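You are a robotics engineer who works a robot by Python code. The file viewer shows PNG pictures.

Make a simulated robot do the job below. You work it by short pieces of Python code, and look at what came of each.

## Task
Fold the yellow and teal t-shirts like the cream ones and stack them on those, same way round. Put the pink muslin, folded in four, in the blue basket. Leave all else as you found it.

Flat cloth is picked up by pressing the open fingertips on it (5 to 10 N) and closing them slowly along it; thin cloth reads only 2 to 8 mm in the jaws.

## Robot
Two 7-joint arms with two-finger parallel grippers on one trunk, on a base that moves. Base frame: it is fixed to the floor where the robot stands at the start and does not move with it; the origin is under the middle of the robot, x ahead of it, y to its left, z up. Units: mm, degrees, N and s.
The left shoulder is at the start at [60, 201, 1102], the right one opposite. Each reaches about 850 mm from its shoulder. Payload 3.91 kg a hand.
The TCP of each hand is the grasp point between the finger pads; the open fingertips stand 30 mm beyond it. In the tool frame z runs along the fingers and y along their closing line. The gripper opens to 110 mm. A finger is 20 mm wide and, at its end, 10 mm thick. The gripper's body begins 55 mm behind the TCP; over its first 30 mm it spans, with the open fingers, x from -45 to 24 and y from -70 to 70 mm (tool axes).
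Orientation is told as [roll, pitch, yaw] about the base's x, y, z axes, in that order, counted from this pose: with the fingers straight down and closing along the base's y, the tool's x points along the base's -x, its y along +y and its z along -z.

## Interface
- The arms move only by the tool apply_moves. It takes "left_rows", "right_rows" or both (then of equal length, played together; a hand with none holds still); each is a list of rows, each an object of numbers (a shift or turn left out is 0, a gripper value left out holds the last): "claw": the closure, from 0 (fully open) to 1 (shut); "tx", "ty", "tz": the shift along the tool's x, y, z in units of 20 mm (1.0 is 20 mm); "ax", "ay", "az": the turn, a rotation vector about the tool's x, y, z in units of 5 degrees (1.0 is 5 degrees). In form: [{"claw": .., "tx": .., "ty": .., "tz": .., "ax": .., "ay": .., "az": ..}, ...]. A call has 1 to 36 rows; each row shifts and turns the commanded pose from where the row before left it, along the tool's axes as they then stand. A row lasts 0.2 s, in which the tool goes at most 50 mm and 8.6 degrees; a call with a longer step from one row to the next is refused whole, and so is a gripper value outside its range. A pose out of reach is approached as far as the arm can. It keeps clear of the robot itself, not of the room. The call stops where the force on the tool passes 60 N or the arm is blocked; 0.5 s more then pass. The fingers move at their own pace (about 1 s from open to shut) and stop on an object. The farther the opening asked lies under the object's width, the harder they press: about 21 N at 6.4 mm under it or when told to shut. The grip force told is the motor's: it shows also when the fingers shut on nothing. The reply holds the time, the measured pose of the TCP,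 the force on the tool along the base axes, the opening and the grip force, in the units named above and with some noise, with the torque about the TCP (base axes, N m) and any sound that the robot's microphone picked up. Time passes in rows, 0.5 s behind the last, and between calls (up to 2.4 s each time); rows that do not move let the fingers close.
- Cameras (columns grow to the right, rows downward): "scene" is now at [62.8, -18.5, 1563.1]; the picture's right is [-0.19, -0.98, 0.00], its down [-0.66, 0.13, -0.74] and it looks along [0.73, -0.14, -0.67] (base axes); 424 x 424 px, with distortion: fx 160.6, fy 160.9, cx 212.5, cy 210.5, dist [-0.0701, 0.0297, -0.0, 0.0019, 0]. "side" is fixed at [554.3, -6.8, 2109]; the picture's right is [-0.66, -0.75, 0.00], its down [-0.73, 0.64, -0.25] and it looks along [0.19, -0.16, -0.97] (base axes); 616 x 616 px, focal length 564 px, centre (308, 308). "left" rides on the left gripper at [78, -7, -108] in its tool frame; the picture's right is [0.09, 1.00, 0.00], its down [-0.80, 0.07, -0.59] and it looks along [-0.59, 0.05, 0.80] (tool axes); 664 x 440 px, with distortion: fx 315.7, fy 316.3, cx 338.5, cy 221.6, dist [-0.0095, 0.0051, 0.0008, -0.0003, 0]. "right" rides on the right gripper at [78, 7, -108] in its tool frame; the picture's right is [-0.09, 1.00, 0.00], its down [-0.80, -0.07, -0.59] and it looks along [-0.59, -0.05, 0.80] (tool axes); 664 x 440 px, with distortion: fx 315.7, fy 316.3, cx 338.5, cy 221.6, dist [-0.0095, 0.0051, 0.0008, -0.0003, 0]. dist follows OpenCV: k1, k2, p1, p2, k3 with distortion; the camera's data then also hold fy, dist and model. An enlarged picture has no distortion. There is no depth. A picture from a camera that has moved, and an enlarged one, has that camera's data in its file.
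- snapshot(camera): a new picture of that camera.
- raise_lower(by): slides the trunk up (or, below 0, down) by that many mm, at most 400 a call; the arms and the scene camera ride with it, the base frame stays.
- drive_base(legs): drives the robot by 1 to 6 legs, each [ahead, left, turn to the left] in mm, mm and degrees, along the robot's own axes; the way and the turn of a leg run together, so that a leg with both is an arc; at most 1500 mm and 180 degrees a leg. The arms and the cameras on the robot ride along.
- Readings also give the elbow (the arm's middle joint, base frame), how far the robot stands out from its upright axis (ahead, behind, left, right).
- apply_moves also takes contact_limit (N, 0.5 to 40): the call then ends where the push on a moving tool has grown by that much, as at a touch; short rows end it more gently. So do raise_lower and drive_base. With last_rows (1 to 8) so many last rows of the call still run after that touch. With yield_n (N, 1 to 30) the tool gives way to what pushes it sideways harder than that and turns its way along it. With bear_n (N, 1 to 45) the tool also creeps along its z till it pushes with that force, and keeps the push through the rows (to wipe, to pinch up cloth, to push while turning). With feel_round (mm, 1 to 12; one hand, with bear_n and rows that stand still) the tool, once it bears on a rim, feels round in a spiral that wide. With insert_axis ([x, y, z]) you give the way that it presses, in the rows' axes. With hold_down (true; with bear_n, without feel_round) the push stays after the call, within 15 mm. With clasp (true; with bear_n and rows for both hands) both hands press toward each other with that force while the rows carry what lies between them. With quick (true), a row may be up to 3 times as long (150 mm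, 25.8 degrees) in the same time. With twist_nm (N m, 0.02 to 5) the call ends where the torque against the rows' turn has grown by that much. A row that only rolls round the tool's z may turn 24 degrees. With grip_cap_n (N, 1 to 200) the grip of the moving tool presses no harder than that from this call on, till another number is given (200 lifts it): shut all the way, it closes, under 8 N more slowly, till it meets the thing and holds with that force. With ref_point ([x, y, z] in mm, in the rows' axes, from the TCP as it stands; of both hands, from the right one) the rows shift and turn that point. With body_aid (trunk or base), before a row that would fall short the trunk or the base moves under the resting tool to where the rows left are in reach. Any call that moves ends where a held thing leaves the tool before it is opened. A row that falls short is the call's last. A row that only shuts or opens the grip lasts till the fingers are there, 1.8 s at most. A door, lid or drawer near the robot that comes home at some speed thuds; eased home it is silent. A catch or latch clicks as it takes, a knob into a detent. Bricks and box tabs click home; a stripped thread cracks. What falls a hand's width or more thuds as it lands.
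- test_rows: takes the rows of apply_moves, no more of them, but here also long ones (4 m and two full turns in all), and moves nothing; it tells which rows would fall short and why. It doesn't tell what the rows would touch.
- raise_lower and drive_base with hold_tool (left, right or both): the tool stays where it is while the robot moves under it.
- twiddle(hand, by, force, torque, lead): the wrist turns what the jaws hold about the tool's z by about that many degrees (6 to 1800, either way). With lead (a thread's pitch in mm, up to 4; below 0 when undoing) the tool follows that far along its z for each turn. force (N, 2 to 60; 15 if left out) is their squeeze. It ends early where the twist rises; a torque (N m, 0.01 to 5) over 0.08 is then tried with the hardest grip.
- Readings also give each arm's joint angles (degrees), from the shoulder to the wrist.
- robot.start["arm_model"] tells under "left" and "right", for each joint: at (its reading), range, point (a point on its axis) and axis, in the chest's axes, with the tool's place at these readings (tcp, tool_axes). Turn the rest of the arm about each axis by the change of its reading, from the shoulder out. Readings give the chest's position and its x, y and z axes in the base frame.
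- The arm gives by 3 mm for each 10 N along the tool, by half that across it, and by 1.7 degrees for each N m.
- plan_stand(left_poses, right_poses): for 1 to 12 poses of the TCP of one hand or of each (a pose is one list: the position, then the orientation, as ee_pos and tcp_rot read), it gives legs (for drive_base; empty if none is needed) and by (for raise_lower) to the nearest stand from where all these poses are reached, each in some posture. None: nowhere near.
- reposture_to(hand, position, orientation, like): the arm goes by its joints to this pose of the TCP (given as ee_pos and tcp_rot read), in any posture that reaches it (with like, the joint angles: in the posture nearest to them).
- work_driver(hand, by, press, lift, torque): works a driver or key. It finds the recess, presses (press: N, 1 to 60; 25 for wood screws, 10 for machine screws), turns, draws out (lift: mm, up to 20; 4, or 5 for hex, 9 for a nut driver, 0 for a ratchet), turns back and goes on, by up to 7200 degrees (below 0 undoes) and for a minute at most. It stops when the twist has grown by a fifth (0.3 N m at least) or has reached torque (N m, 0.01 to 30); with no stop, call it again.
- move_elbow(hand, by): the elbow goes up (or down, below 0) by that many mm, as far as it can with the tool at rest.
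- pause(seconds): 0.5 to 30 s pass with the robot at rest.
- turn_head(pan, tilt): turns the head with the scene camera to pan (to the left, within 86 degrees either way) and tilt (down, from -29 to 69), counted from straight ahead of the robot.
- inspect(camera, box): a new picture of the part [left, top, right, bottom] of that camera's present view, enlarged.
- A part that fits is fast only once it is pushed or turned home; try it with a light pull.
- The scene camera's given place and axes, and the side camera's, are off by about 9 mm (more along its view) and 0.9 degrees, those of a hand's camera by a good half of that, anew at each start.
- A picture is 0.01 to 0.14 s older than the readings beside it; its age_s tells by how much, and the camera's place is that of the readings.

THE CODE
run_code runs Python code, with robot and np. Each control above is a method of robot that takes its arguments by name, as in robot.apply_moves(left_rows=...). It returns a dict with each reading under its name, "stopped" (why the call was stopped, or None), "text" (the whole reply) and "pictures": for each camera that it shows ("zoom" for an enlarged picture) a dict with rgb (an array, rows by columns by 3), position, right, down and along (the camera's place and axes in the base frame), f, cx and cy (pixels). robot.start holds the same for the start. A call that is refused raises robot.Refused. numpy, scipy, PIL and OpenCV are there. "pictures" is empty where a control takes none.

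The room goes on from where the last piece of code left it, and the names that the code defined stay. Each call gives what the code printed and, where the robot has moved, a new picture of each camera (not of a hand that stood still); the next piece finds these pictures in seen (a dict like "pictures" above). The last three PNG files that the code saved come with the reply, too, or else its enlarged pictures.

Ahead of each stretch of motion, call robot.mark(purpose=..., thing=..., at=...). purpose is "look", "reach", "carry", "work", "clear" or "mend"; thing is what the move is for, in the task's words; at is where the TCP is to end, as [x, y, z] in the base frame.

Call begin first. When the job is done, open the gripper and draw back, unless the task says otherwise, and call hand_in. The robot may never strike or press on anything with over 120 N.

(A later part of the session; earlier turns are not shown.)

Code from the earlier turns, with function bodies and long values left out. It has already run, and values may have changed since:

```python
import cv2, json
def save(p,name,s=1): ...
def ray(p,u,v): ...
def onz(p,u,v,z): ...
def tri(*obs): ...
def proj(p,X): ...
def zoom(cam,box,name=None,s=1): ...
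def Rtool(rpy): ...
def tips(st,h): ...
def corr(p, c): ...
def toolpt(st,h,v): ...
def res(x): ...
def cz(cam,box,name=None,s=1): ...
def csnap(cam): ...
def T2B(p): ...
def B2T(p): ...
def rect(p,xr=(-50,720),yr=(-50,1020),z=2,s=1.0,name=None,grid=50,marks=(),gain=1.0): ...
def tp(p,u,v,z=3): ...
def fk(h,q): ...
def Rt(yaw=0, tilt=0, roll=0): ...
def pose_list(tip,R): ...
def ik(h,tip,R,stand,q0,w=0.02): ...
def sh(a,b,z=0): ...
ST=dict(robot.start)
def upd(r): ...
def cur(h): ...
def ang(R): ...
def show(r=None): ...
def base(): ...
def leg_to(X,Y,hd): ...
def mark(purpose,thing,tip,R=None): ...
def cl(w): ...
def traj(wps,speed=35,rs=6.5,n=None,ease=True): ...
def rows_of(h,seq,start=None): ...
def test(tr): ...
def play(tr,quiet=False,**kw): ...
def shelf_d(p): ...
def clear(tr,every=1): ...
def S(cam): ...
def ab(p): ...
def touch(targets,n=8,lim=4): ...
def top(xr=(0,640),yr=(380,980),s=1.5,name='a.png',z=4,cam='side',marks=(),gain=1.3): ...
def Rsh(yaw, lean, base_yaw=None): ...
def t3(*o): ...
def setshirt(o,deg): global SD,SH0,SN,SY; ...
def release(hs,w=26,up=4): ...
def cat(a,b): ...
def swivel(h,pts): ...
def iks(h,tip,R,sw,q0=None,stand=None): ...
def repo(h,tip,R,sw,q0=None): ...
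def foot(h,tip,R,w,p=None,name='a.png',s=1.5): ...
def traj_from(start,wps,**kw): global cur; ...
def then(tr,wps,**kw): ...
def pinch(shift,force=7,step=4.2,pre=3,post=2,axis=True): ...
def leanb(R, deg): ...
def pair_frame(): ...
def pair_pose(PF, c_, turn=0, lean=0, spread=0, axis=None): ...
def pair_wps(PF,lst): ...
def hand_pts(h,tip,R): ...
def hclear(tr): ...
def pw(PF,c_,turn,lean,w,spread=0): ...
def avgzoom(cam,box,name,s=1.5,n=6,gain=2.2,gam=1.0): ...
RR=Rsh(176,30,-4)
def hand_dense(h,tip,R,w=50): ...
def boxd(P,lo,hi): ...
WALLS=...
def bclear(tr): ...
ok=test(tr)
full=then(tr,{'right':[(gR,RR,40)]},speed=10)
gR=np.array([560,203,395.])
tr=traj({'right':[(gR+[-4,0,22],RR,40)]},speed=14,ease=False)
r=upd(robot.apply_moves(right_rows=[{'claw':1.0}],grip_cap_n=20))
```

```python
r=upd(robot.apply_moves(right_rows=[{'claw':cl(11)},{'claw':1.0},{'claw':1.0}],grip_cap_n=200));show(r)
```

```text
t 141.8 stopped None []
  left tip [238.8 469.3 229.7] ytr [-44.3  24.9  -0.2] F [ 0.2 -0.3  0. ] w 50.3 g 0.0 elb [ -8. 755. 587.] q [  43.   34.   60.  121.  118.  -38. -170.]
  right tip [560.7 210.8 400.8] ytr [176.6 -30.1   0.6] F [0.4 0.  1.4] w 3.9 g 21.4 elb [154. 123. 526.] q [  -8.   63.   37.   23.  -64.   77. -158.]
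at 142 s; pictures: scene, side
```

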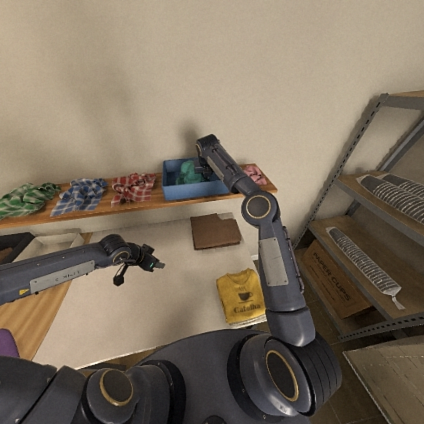

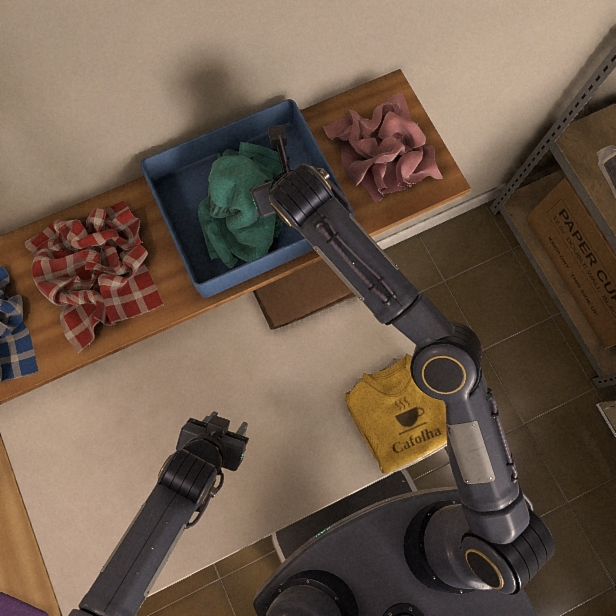

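```python
def pinch(shift,force=7,step=4.6,pre=3,post=3,last=12,axis=True,wend=4):
    rw={};n=int(np.ceil((max(ST[h+'_grip_width'] for h in shift)-last)/step))
    for h,f in shift.items():
        w0=ST[h+'_grip_width'];ws=list(np.linspace(w0,last,n+1)[1:]);rows=[{} for _ in range(pre)]
        rows+=[{'claw':cl(w)} for w in ws]+[{'claw':1.0} for _ in range(post)]
        for i in range(n): rows[pre+i+1]['ty']=float(f*(w0-last)/2/n/20)
        rows[pre+n+1]['ty']=float(f*(last-wend)/2/20)
        rw[h+'_rows']=[x if x else {'tx':0.0} for x in rows]
    kw={};axs=[cur(h)[1].T@np.array([0,0,-1.]) for h in shift];ax=np.mean(axs,0);ax/=np.linalg.norm(ax)
    if axis and ax[2]<.985: kw['insert_axis']=[float(round(v,3)) for v in ax]
    r=upd(robot.apply_moves(**rw,bear_n=force,**kw));show(r);return r
wp=[([545,230,470],42),([520,260,600],65),([495,275,750],90),([460,285,900],110),([400,300,975],118),([290,350,940],112),([230,420,800],95)]
def Rup(tl,yaw=176,az=0): return Rsh(yaw+az,tl,az)
tr=traj({'right':[(np.array(p,float),Rup(t,az=a)) for (p,t),a in zip(wp,(-2,0,4,8,12,25,45))]},speed=34,rs=7)
ok=test(tr);clear(tr,3);bclear(tr)
if ok:
    mark('carry','teal t-shirt',*tr['right'][-1][:2]);r=play(tr)
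```

```text
29 rows: every row is in reach
right wrist-shelf 228 forearm-shelf 215 ik err 0.0 q end [  -4.    5.   51.   84.  -49.   16. -145.] elbow [-118.   21.  685.] wrist [ 62. 254. 788.]
right basket 25.0 at 0 shelf 22.0 at 0
t 148.8 stopped None []
  left tip [238.8 469.2 229.7] ytr [-44.3  24.9  -0.2] F [ 0.3  0.1 -0.1] w 50.3 g 0.1 elb [ -7. 755. 586.] q [  43.   34.   60.  121.  118.  -38. -170.]
  right tip [230.5 419.1 797.7] ytr [  82.1  -83.2 -142.9] F [-0.4 -1.  -2.2] w 3.9 g 20.4 elb [-125.   21.  686.] q [  -9.    3.   44.   87.  -44.   13. -148.]
at 149 s; pictures: scene, right, side
```

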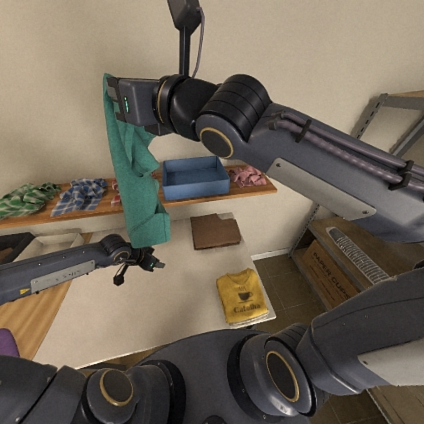

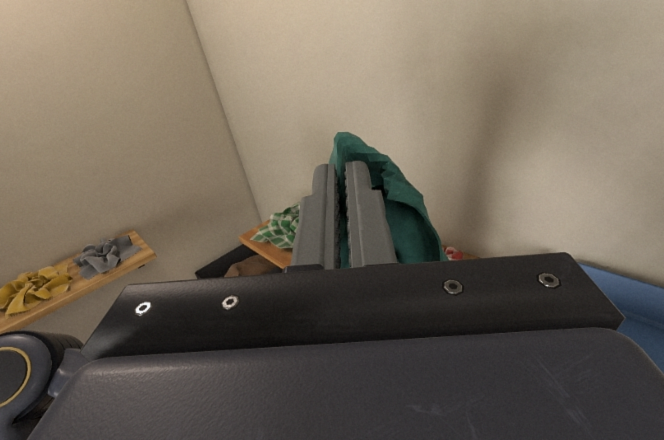

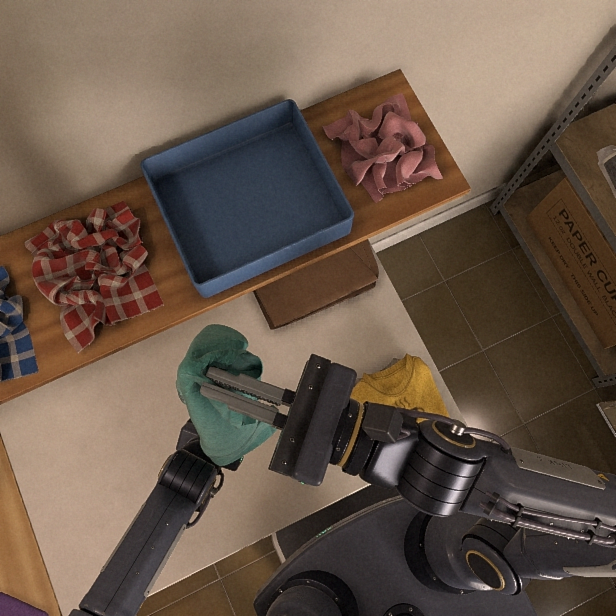

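```python
q1=avgzoom('scene',[70,65,200,255],'a.png',s=2.4,n=3,gain=1.6)
q2=avgzoom('side',[160,315,300,475],'b.png',s=1.5,n=3,gain=1.8)
save(csnap('left'),'c.png',1.2)
```

```text
at 151 s; pictures: a.png, b.png, c.png
```

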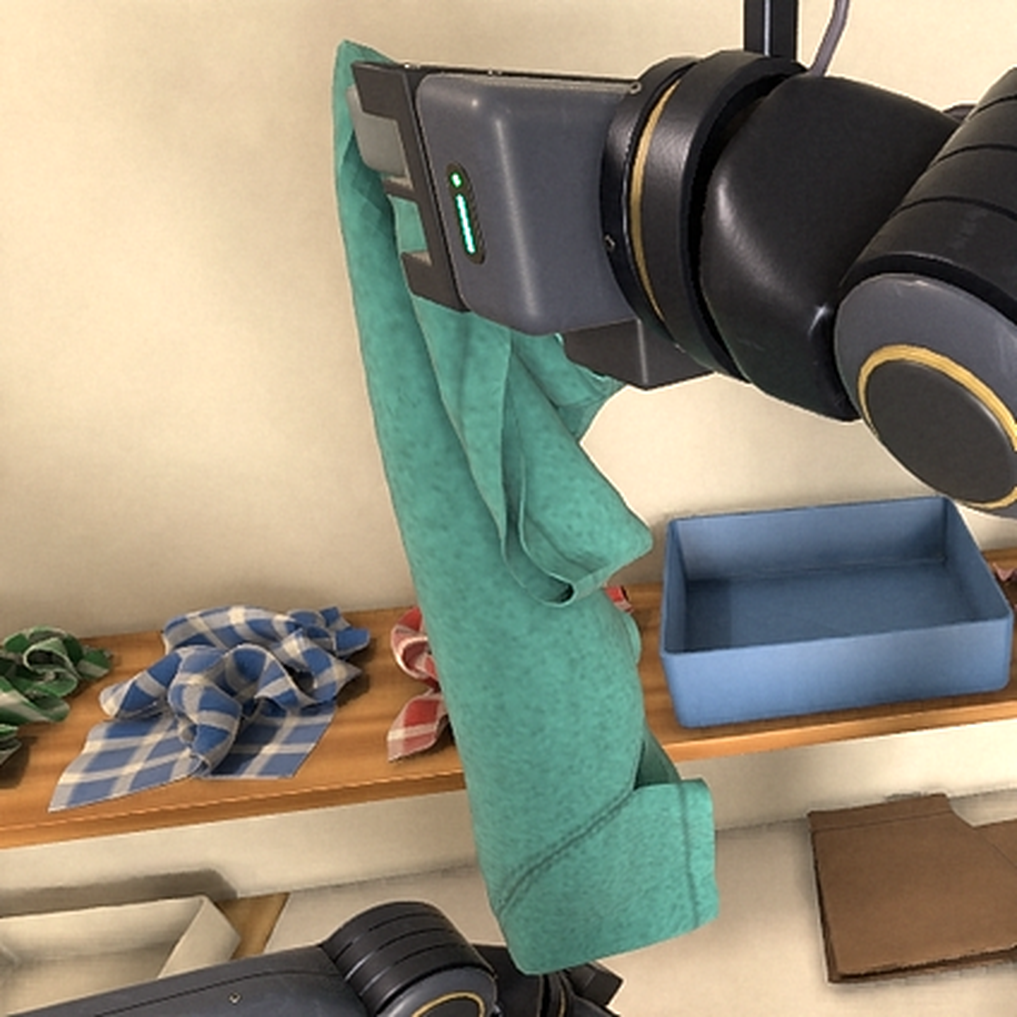

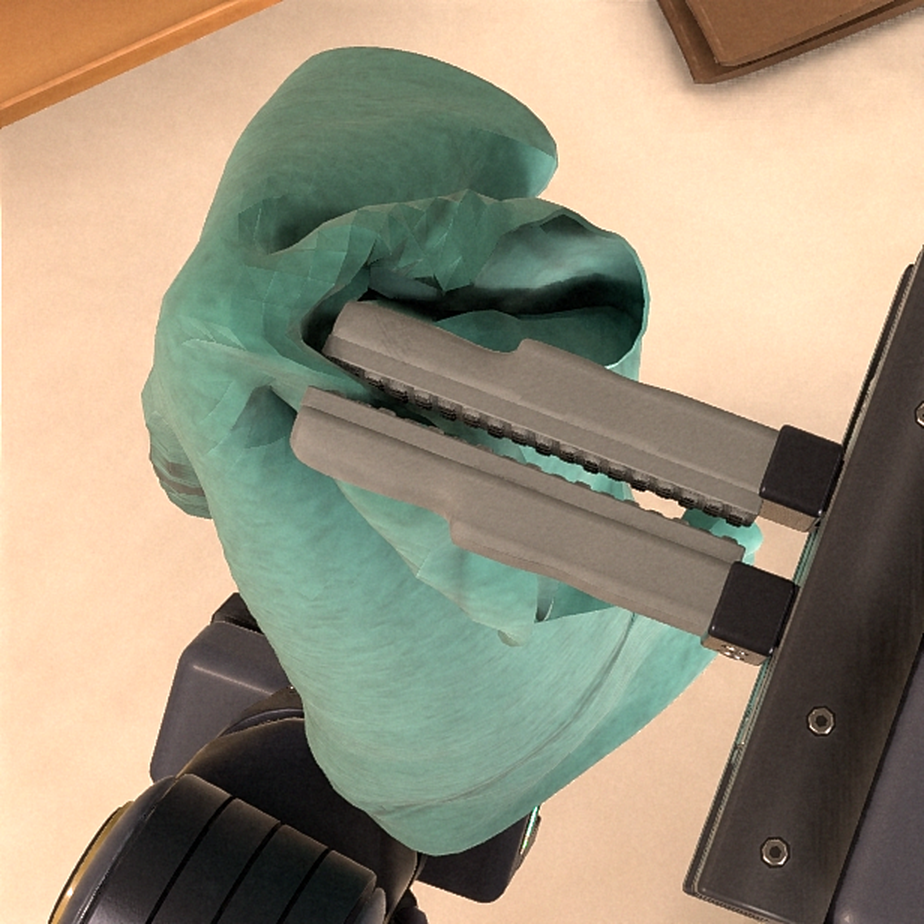

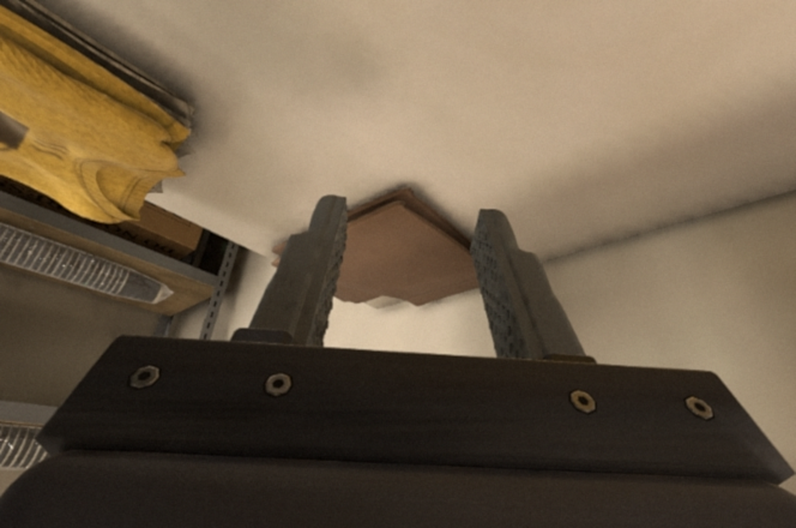

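```python
q3=avgzoom('scene',[115,115,175,190],'a.png',s=2.4,n=4,gain=1.6)
q4=avgzoom('side',[215,370,290,440],'b.png',s=1.5,n=3,gain=1.6)
for v in ((650,540),(570,605),(715,790),(718,918),(525,970)):
    o,d=ray(q1,v[0]/2.4,v[1]/2.4);print(v,[B2T(o+d*t).round() for t in (400,450,500,550,600,650)])
```

```text
(650, 540) [array([226., 370., 651.]), array([270., 376., 630.]), array([315., 383., 609.]), array([360., 389., 588.]), array([405., 396., 567.]), array([450., 402., 545.])]
(570, 605) [array([209., 407., 633.]), array([251., 418., 609.]), array([294., 429., 586.]), array([337., 441., 562.]), array([380., 452., 539.]), array([422., 463., 515.])]
(715, 790) [array([163., 359., 554.]), array([200., 364., 521.]), array([237., 369., 488.]), array([274., 374., 455.]), array([311., 379., 422.]), array([348., 384., 388.])]
(718, 918) [array([120., 365., 514.]), array([151., 370., 476.]), array([183., 376., 437.]), array([215., 382., 399.]), array([246., 388., 361.]), array([278., 393., 322.])]
(525, 970) [array([101., 445., 522.]), array([130., 460., 484.]), array([160., 476., 447.]), array([189., 492., 410.]), array([218., 508., 372.]), array([248., 524., 335.])]
at 151 s; pictures: a.png, b.png
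```

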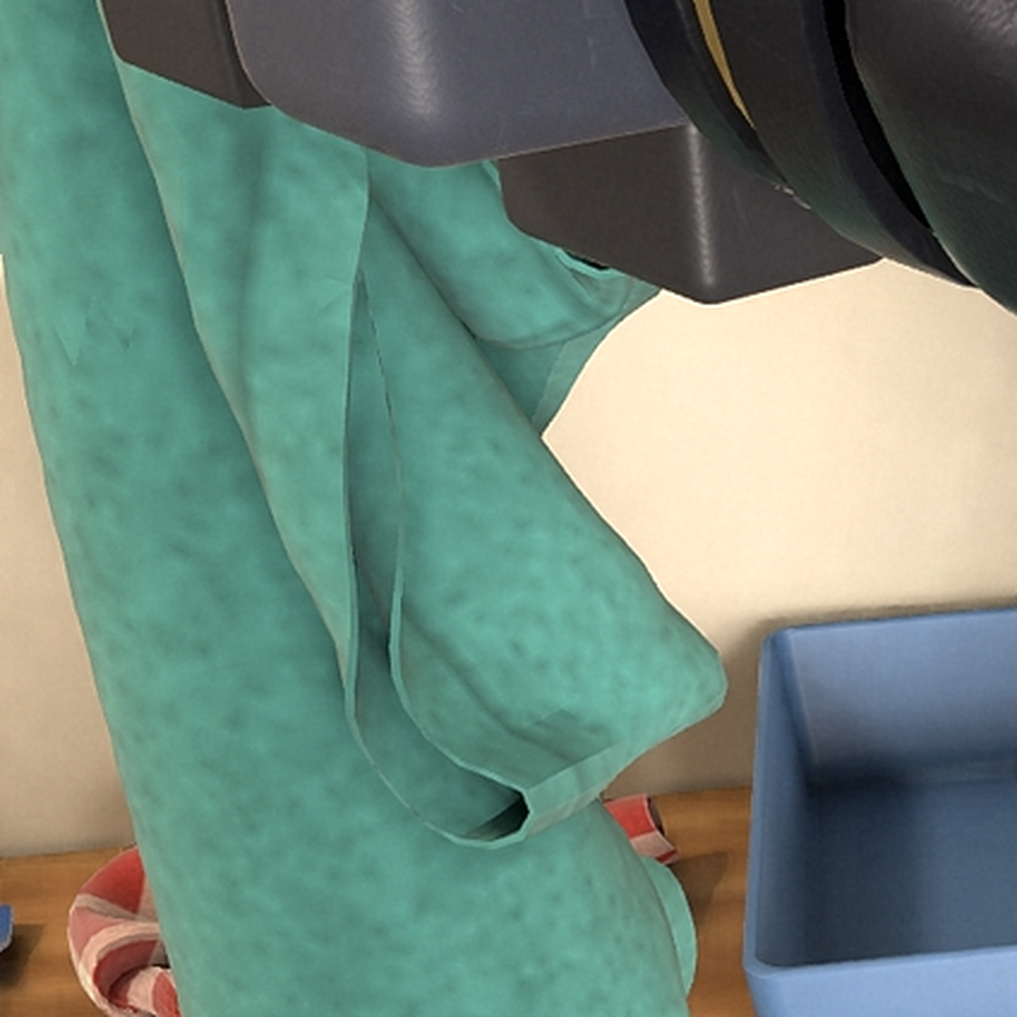

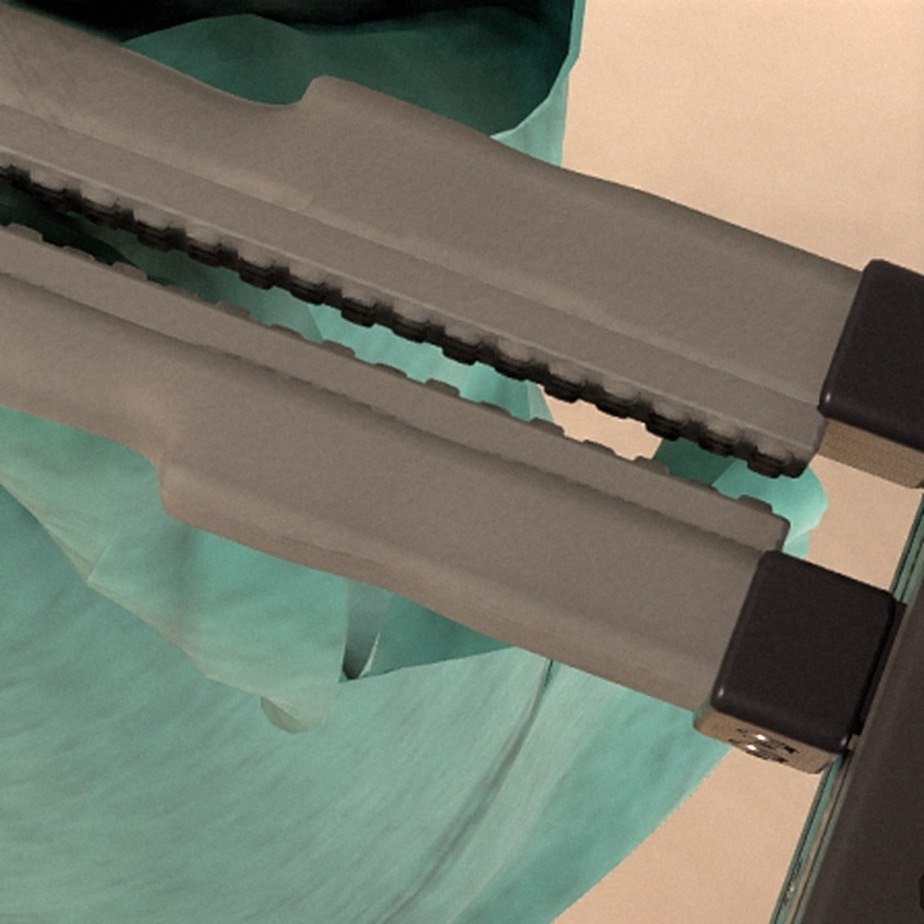

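```python
print('bend',t3((q3,352/2.4,710/2.4),(q4,345/1.5,680/1.5)))
mark('carry','teal t-shirt',[200,560,540])
r=upd(robot.drive_base(legs=[leg_to(-400,610,0)]));print(base())
p,R=cur('right')
tr=traj({'right':[(np.array([215,560,540.]),R)]},speed=25);ok=test(tr);clear(tr,3)
if ok: r=play(tr)
def Rz(z,x):
    z=np.array(z,float);z/=np.linalg.norm(z);x=np.array(x,float);x-=z*(x@z);x/=np.linalg.norm(x);return np.stack([x,np.cross(z,x),z],1)
Rg=Rz([.8,-.5,-.2],[-.5,-.8,0])
for sw in (20,40,60,80):
    q,e,pts=iks('left',np.array([185,545,375.])-Rg[:,2]*110,Rg,sw,[20,40,30,110,-40,30,90]);print(sw,q.round(),round(e,1),pts[3].round(),pts[5].round())
```

```text
bend (array([188.9, 415.9, 669.2]), array([ 435.9, -214.3]), [3.6, 3.6])
[-401.48269081  612.45890391    0.          367.6       ]
16 rows: every row is in reach
right wrist-shelf 393 forearm-shelf 393 ik err 0.1 q end [  40.   39.   66.  100.  -66.  -15. -164.] elbow [-182.  192.  569.] wrist [ 48. 396. 518.]
t 157.8 stopped None []
  left tip [ 42.8 744.6 229.8] ytr [-44.6  24.9  -0.2] F [ 0.2 -0.1  0. ] w 50.3 g 0.0 elb [-203. 1031.  587.] q [  43.   34.   60.  121.  118.  -38. -170.]
  right tip [214.9 559.3 539.2] ytr [  81.6  -83.2 -143.1] F [-0.7 -1.3 -1.8] w 3.9 g 20.6 elb [-198.  222.  607.] q [  34.   31.   53.  101.  -68.  -24. -154.]
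20 [-22.  20.   3. 131.  -2. -40.  71.] 0.0 [-234.  882.  681.] [-101.  724.  447.]
40 [ 16.  28.  48. 131.  14. -42.  43.] 0.0 [-190.  958.  632.] [-101.  724.  447.]
60 [ 31.  43.  70. 131.  25. -48.  17.] 0.0 [-145. 1012.  558.] [-101.  724.  447.]
80 [ 36.  60.  83. 131.  31. -57.  -3.] 0.0 [-107. 1035.  466.] [-101.  724.  447.]
at 158 s; pictures: scene, right, left, side
```

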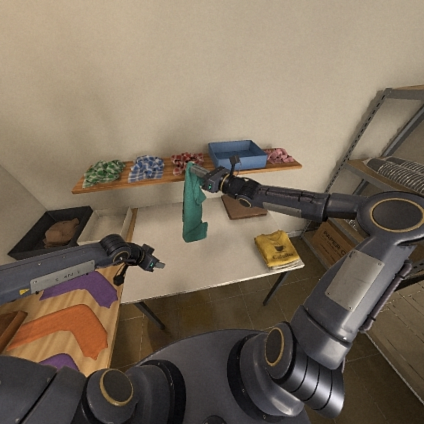

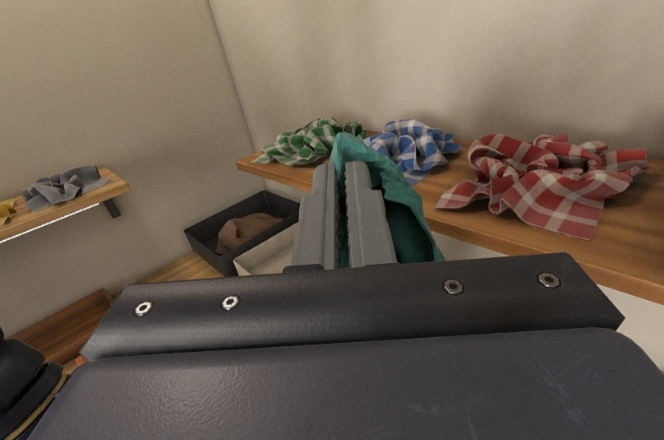

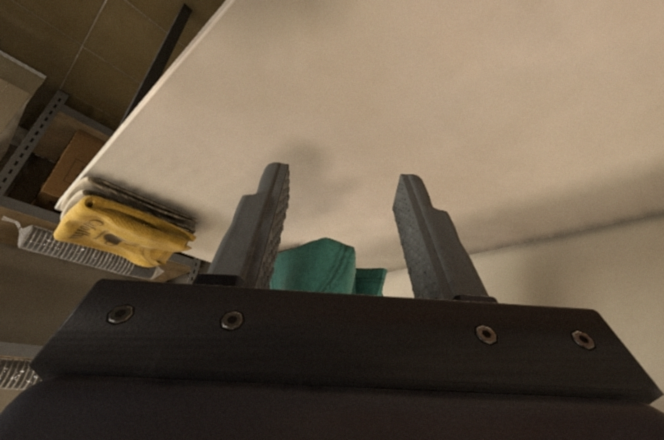

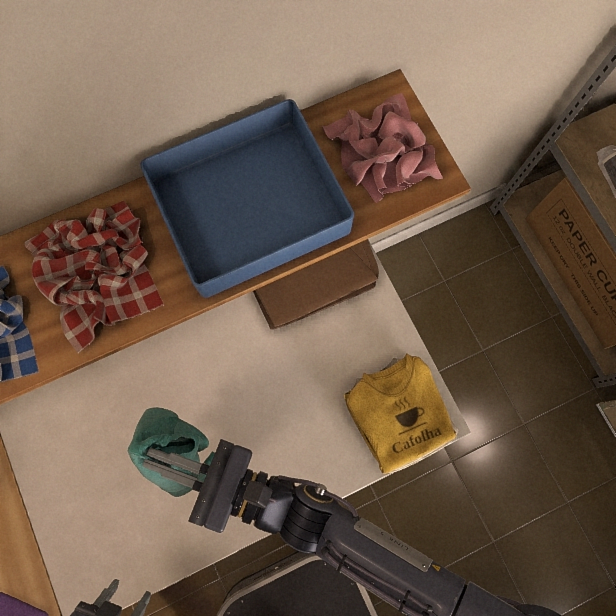

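```python
Rg=Rz([.83,-.5,-.2],[-.5,-.83,0]);cg=np.array([175,542,385.])
mark('reach','teal t-shirt',cg,Rg)
repo('left',cg-Rg[:,2]*120,Rg,40,[16,28,48,131,14,-42,43])
q1=avgzoom('scene',[170,155,230,250],'a.png',s=2.4,n=3,gain=1.6)
q2=avgzoom('side',[120,400,220,500],'b.png',s=1.5,n=3,gain=1.6)
q3=csnap('left');q3['rgb']=np.clip(q3['rgb']*1.6,0,255).astype(np.uint8);save(q3,'c.png',1.5)
```

```text
t 162.7 stopped None []
  left tip [ 75.  602.4 409.8] ytr [ 59.    0.  -78.4] F [ 0.1 -0.1 -0.6] w 50.3 g 0.2 elb [-207.  960.  641.] q [ 18.  25.  54. 134.  20. -44.  41.]
  right tip [214.8 559.1 539.5] ytr [  81.7  -83.2 -143. ] F [-0.3 -1.4 -1.7] w 3.9 g 21.1 elb [-198.  222.  607.] q [  34.   31.   53.  100.  -68.  -24. -154.]
at 163 s; pictures: scene, left, side, a.png, b.png, c.png
```

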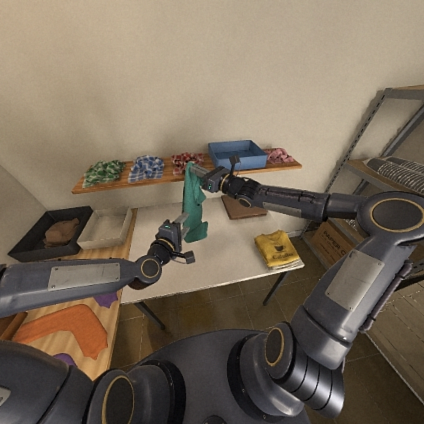

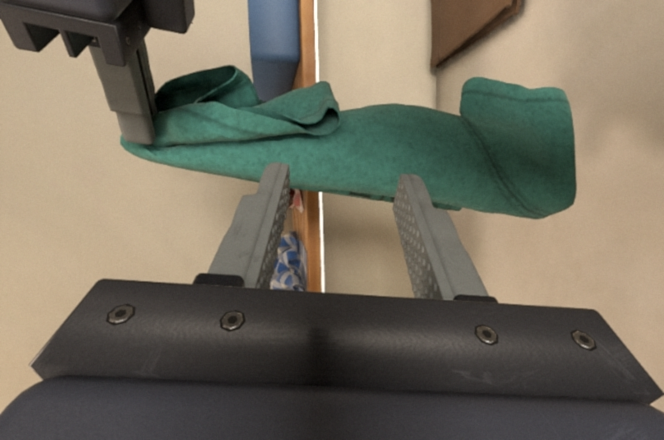

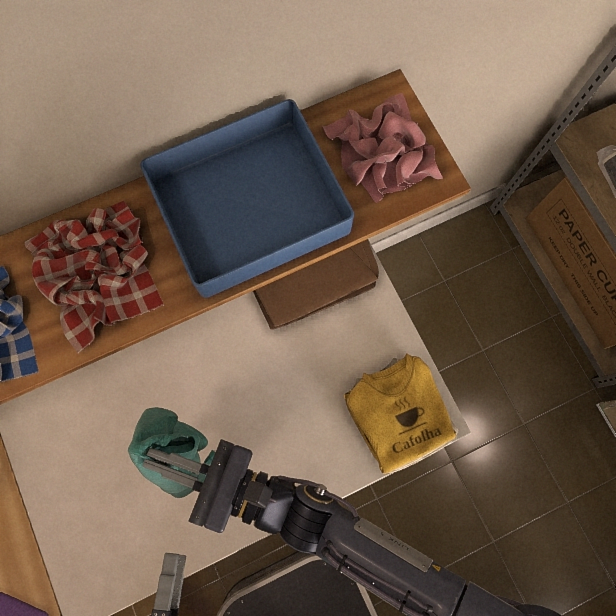

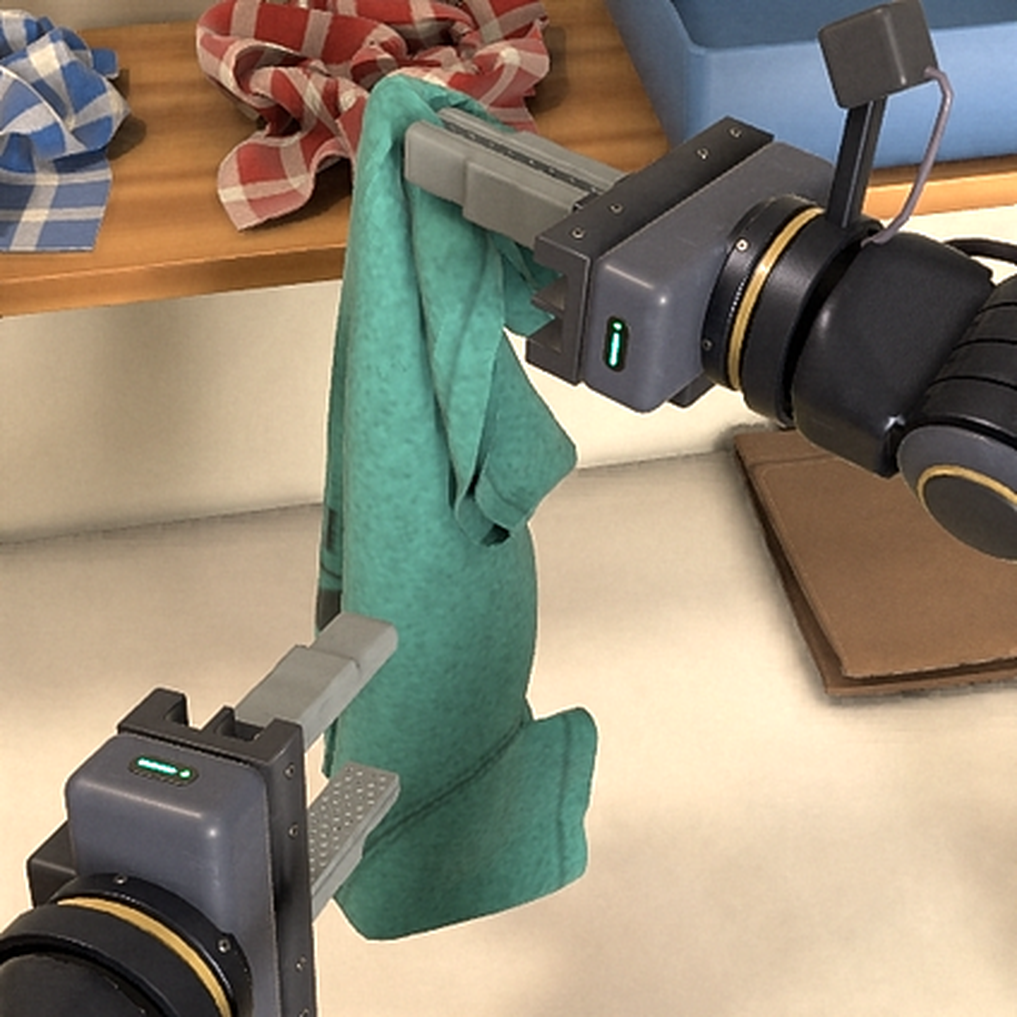

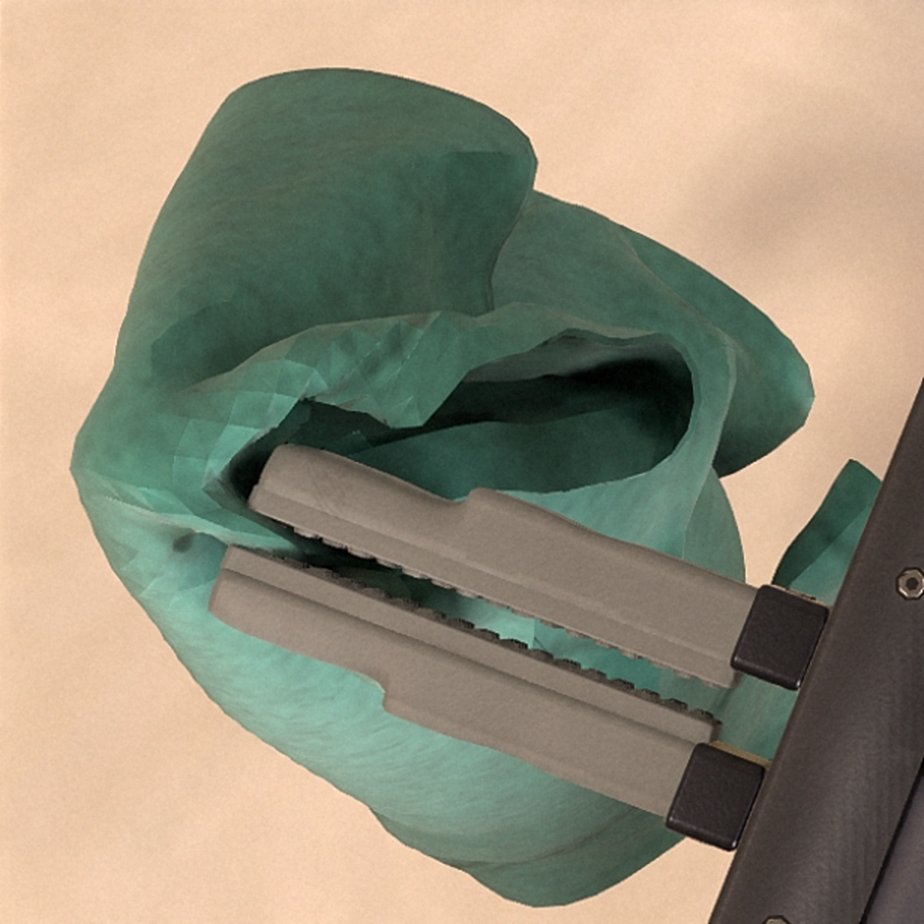

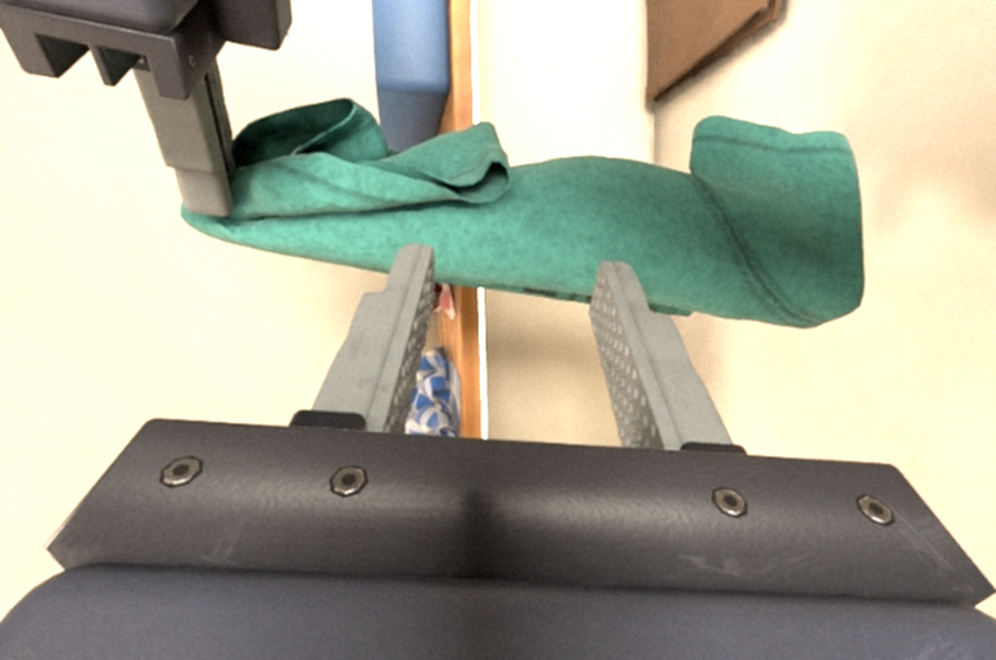

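```python
q3=avgzoom('left',[240,50,390,170],'a.png',s=1.5,n=3,gain=1.7)
q4=avgzoom('left',[120,40,290,170],'b.png',s=1.5,n=3,gain=2)
q5=avgzoom('scene',[185,180,215,215],'c.png',s=2.2,n=3,gain=1.7)
```

```text
at 163 s; pictures: a.png, b.png, c.png
```

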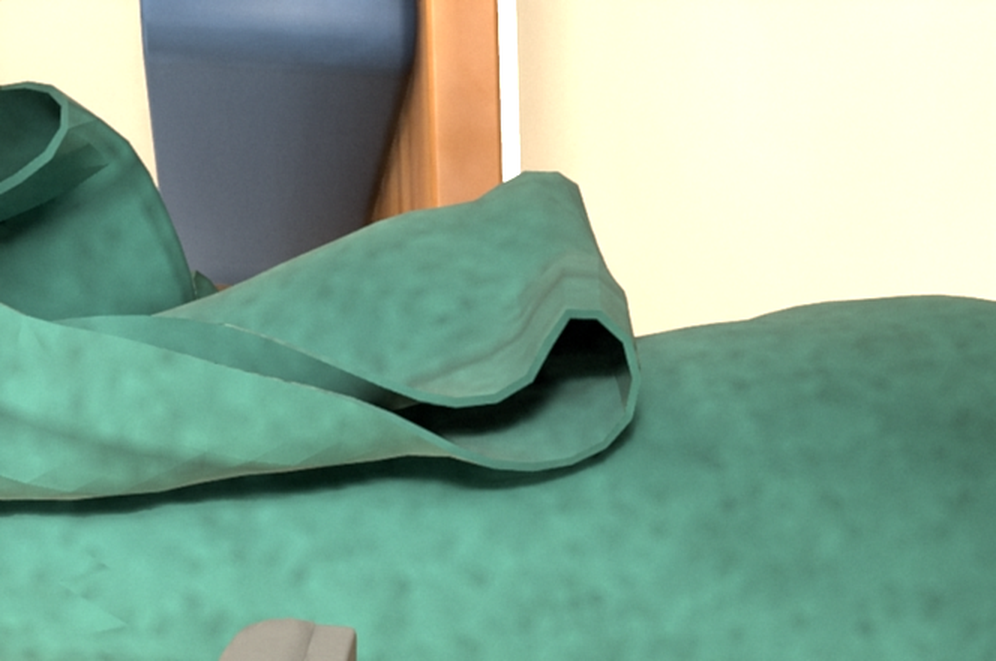

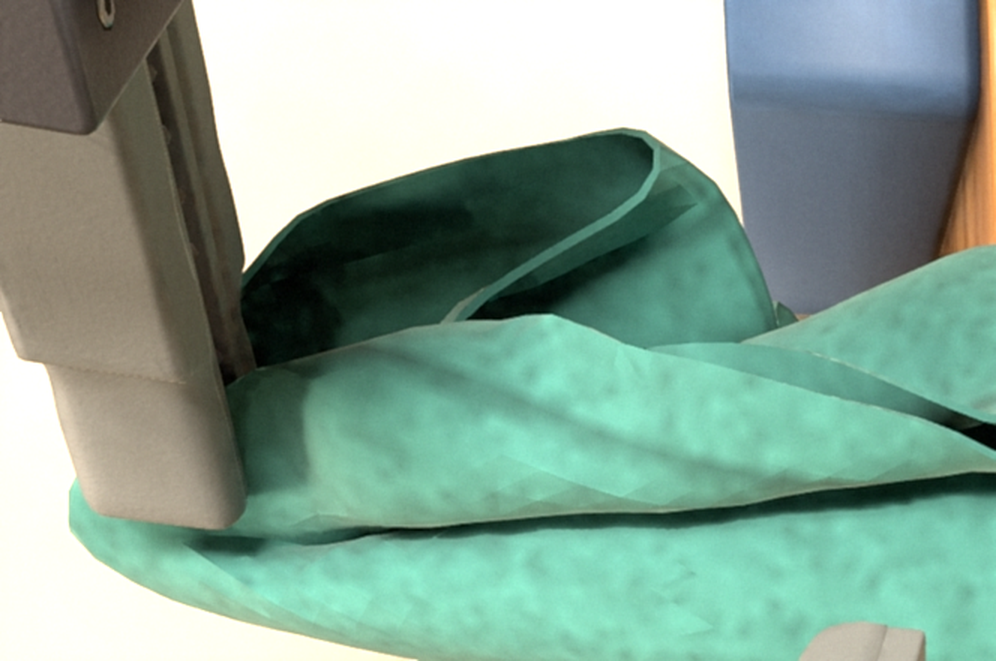

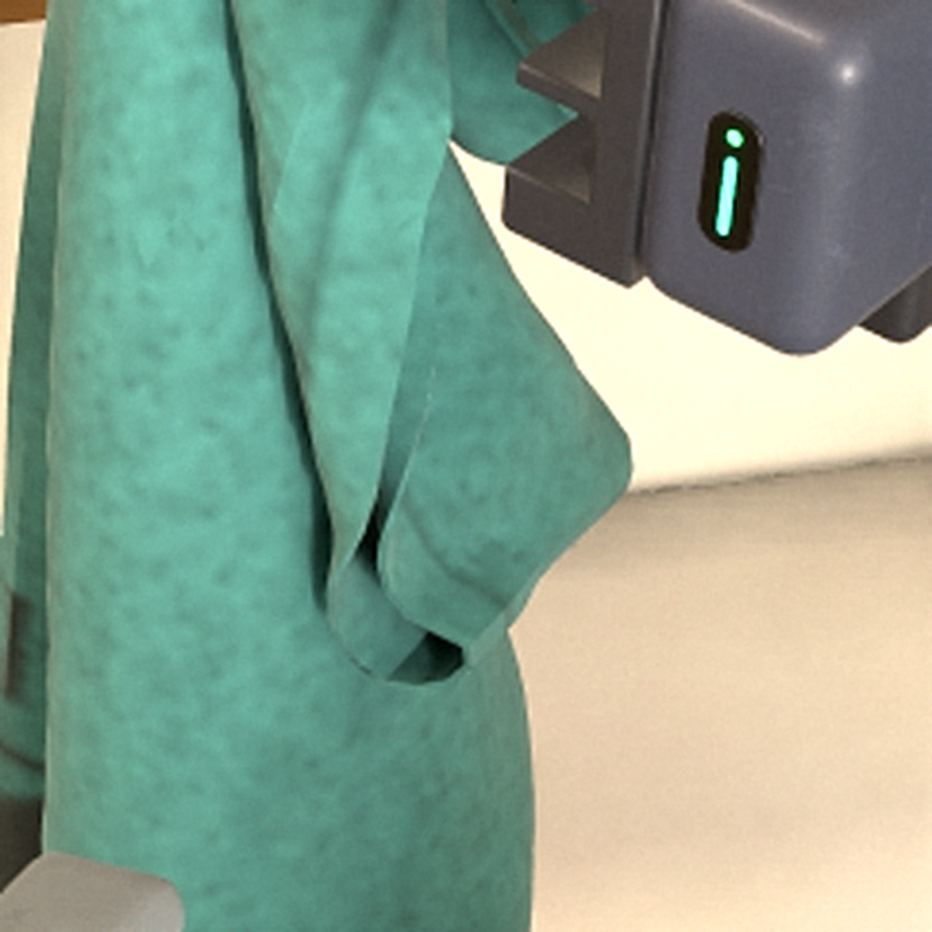

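```python
def enh(cam,box,name,s=1.5,n=8):
    ps=[cz(cam,box) for _ in range(n)];im=np.mean([p['rgb'].astype(float) for p in ps],0)
    g=im[...,1]+1;d=np.log(cv2.GaussianBlur(g,(0,0),1.5))-np.log(cv2.GaussianBlur(g,(0,0),25))
    out=np.clip(128+d*600,0,255).astype(np.uint8);save(np.stack([out]*3,-1),name,s);return ps[0]
enh('left',[280,70,360,150],'a.png');enh('left',[330,80,500,190],'b.png');enh('scene',[190,190,212,228],'c.png',2.2)
```

```text
at 163 s; pictures: a.png, b.png, c.png
```

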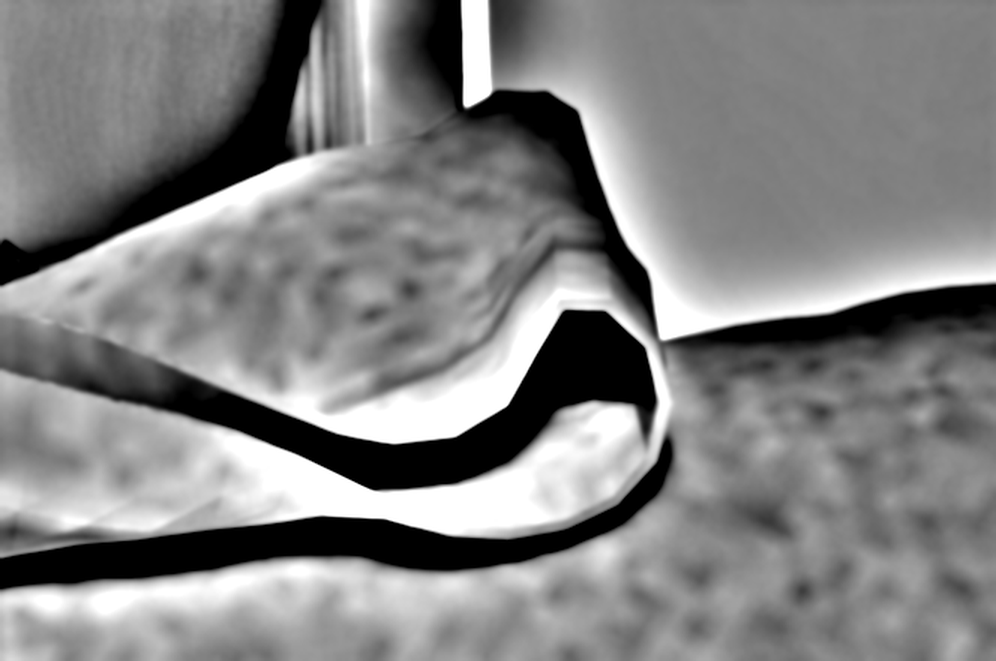

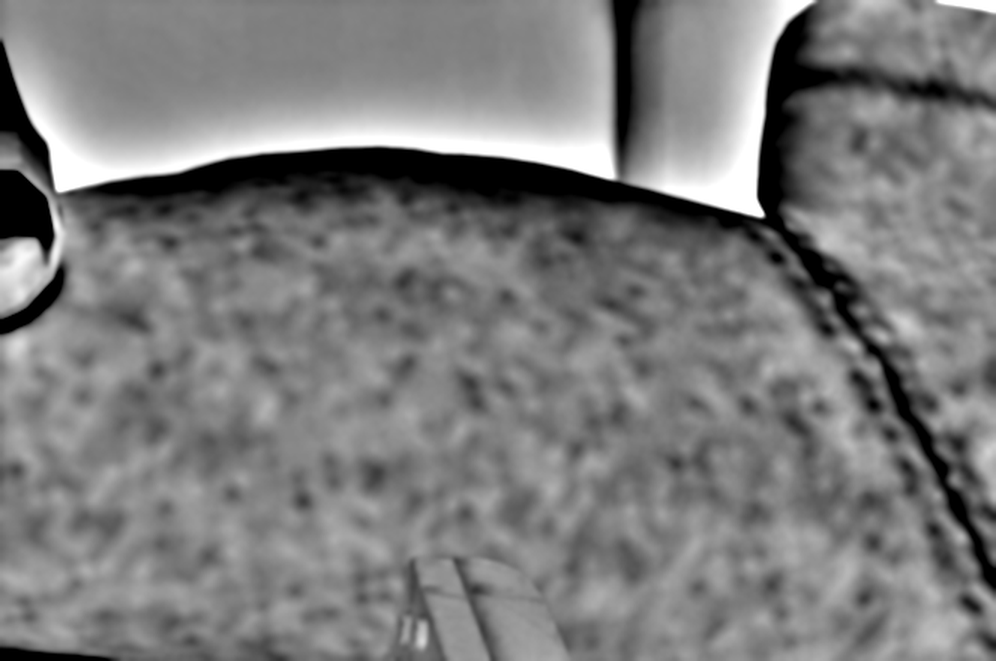

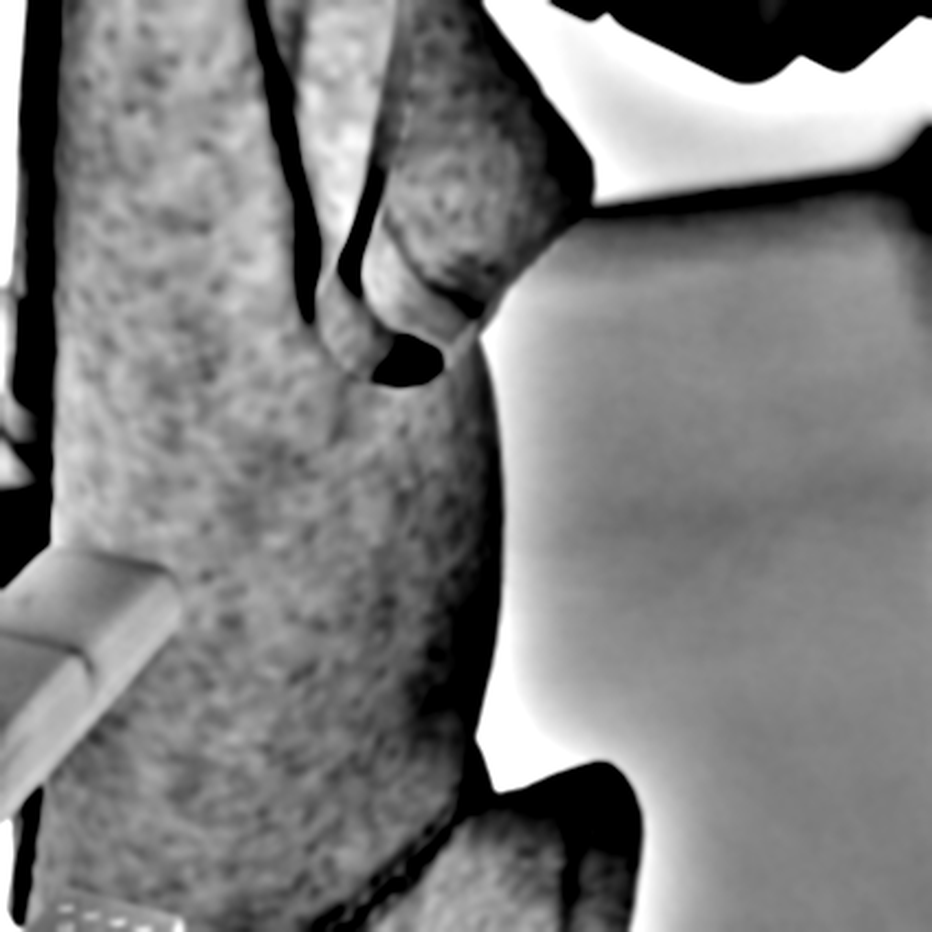

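```python
def t3(*o):
    X,e=tri(*o);return B2T(X).round(1),e
A=lambda u,v:(q3,u/1.5,v/1.5);C=lambda u,v:(q5,u/2.2,v/2.2)
print('tip',t3(A(585,314),C(468,648)))
print('bottom',t3(A(637,385),C(425,683)))
print('A low',t3(A(540,468),C(345,650)),'A',t3(A(455,452),C(332,580)))
print('B low',t3(A(480,403),C(385,590)))
print('fold tip',t3(A(555,172),C(632,460)))
print('A kink',t3((q4,550/1.5,314/1.5),C(449,138)))
print('body shadow',t3(A(530,487),C(322,605)))
```

```text
tip (array([171.2, 543.2, 395.2]), [0.1, 0.1])
bottom (array([174.4, 551. , 386.9]), [1.0, 1.0])
A low (array([166.1, 563.7, 402.7]), [1.3, 1.3]) A (array([168.3, 563. , 414.3]), [0.2, 0.2])
B low (array([169.2, 555.7, 410.4]), [0.3, 0.3])
fold tip (array([218.9, 509.1, 390. ]), [0.3, 0.3])
A kink (array([182.6, 539.7, 480.2]), [0.2, 0.2])
body shadow (array([177.5, 565.2, 402.3]), [0.7, 0.7])
at 163 s; pictures: none, as the robot has not moved
```

```python
zd=np.array([.74,-.67,-.08]);zd/=np.linalg.norm(zd);rr=np.array([zd[1],-zd[0],0])
Rg=Rz(zd,rr*.62-np.array([0,0,.78]));ce=np.array([171,551,397.])
tr=traj({'left':[(ce-zd*25,Rg,44)]},speed=20,rs=7);ok=test(tr);clear(tr,3)
if ok:
    mark('reach','teal t-shirt',ce+zd*24,Rg);r=play(tr)
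    q3=foot('left',ce,Rg,44,name='a.png');q5=avgzoom('scene',[180,180,215,220],'c.png',s=2.2,n=2,gain=1.7)
```

```text
10 rows: every row is in reach
left wrist-shelf 440 forearm-shelf 440 ik err 0.0 q end [ 13.  39.  38. 118. -19. -36.  10.] elbow [-138.  950.  600.] wrist [-21. 725. 418.]
t 165.2 stopped None []
  left tip [151.7 567.6 398.1] ytr [ 41.9  51.5 -82.5] F [ 0.6 -0.2 -0.5] w 44.1 g 0.1 elb [-139.  950.  602.] q [ 13.  38.  38. 118. -18. -37.  10.]
  right tip [214.7 559.1 539.5] ytr [  81.7  -83.2 -143. ] F [-0.2 -1.1 -1.8] w 3.9 g 21.1 elb [-198.  222.  608.] q [  34.   31.   53.  101.  -68.  -24. -154.]
at 165 s; pictures: scene, left, side, a.png, c.png
```

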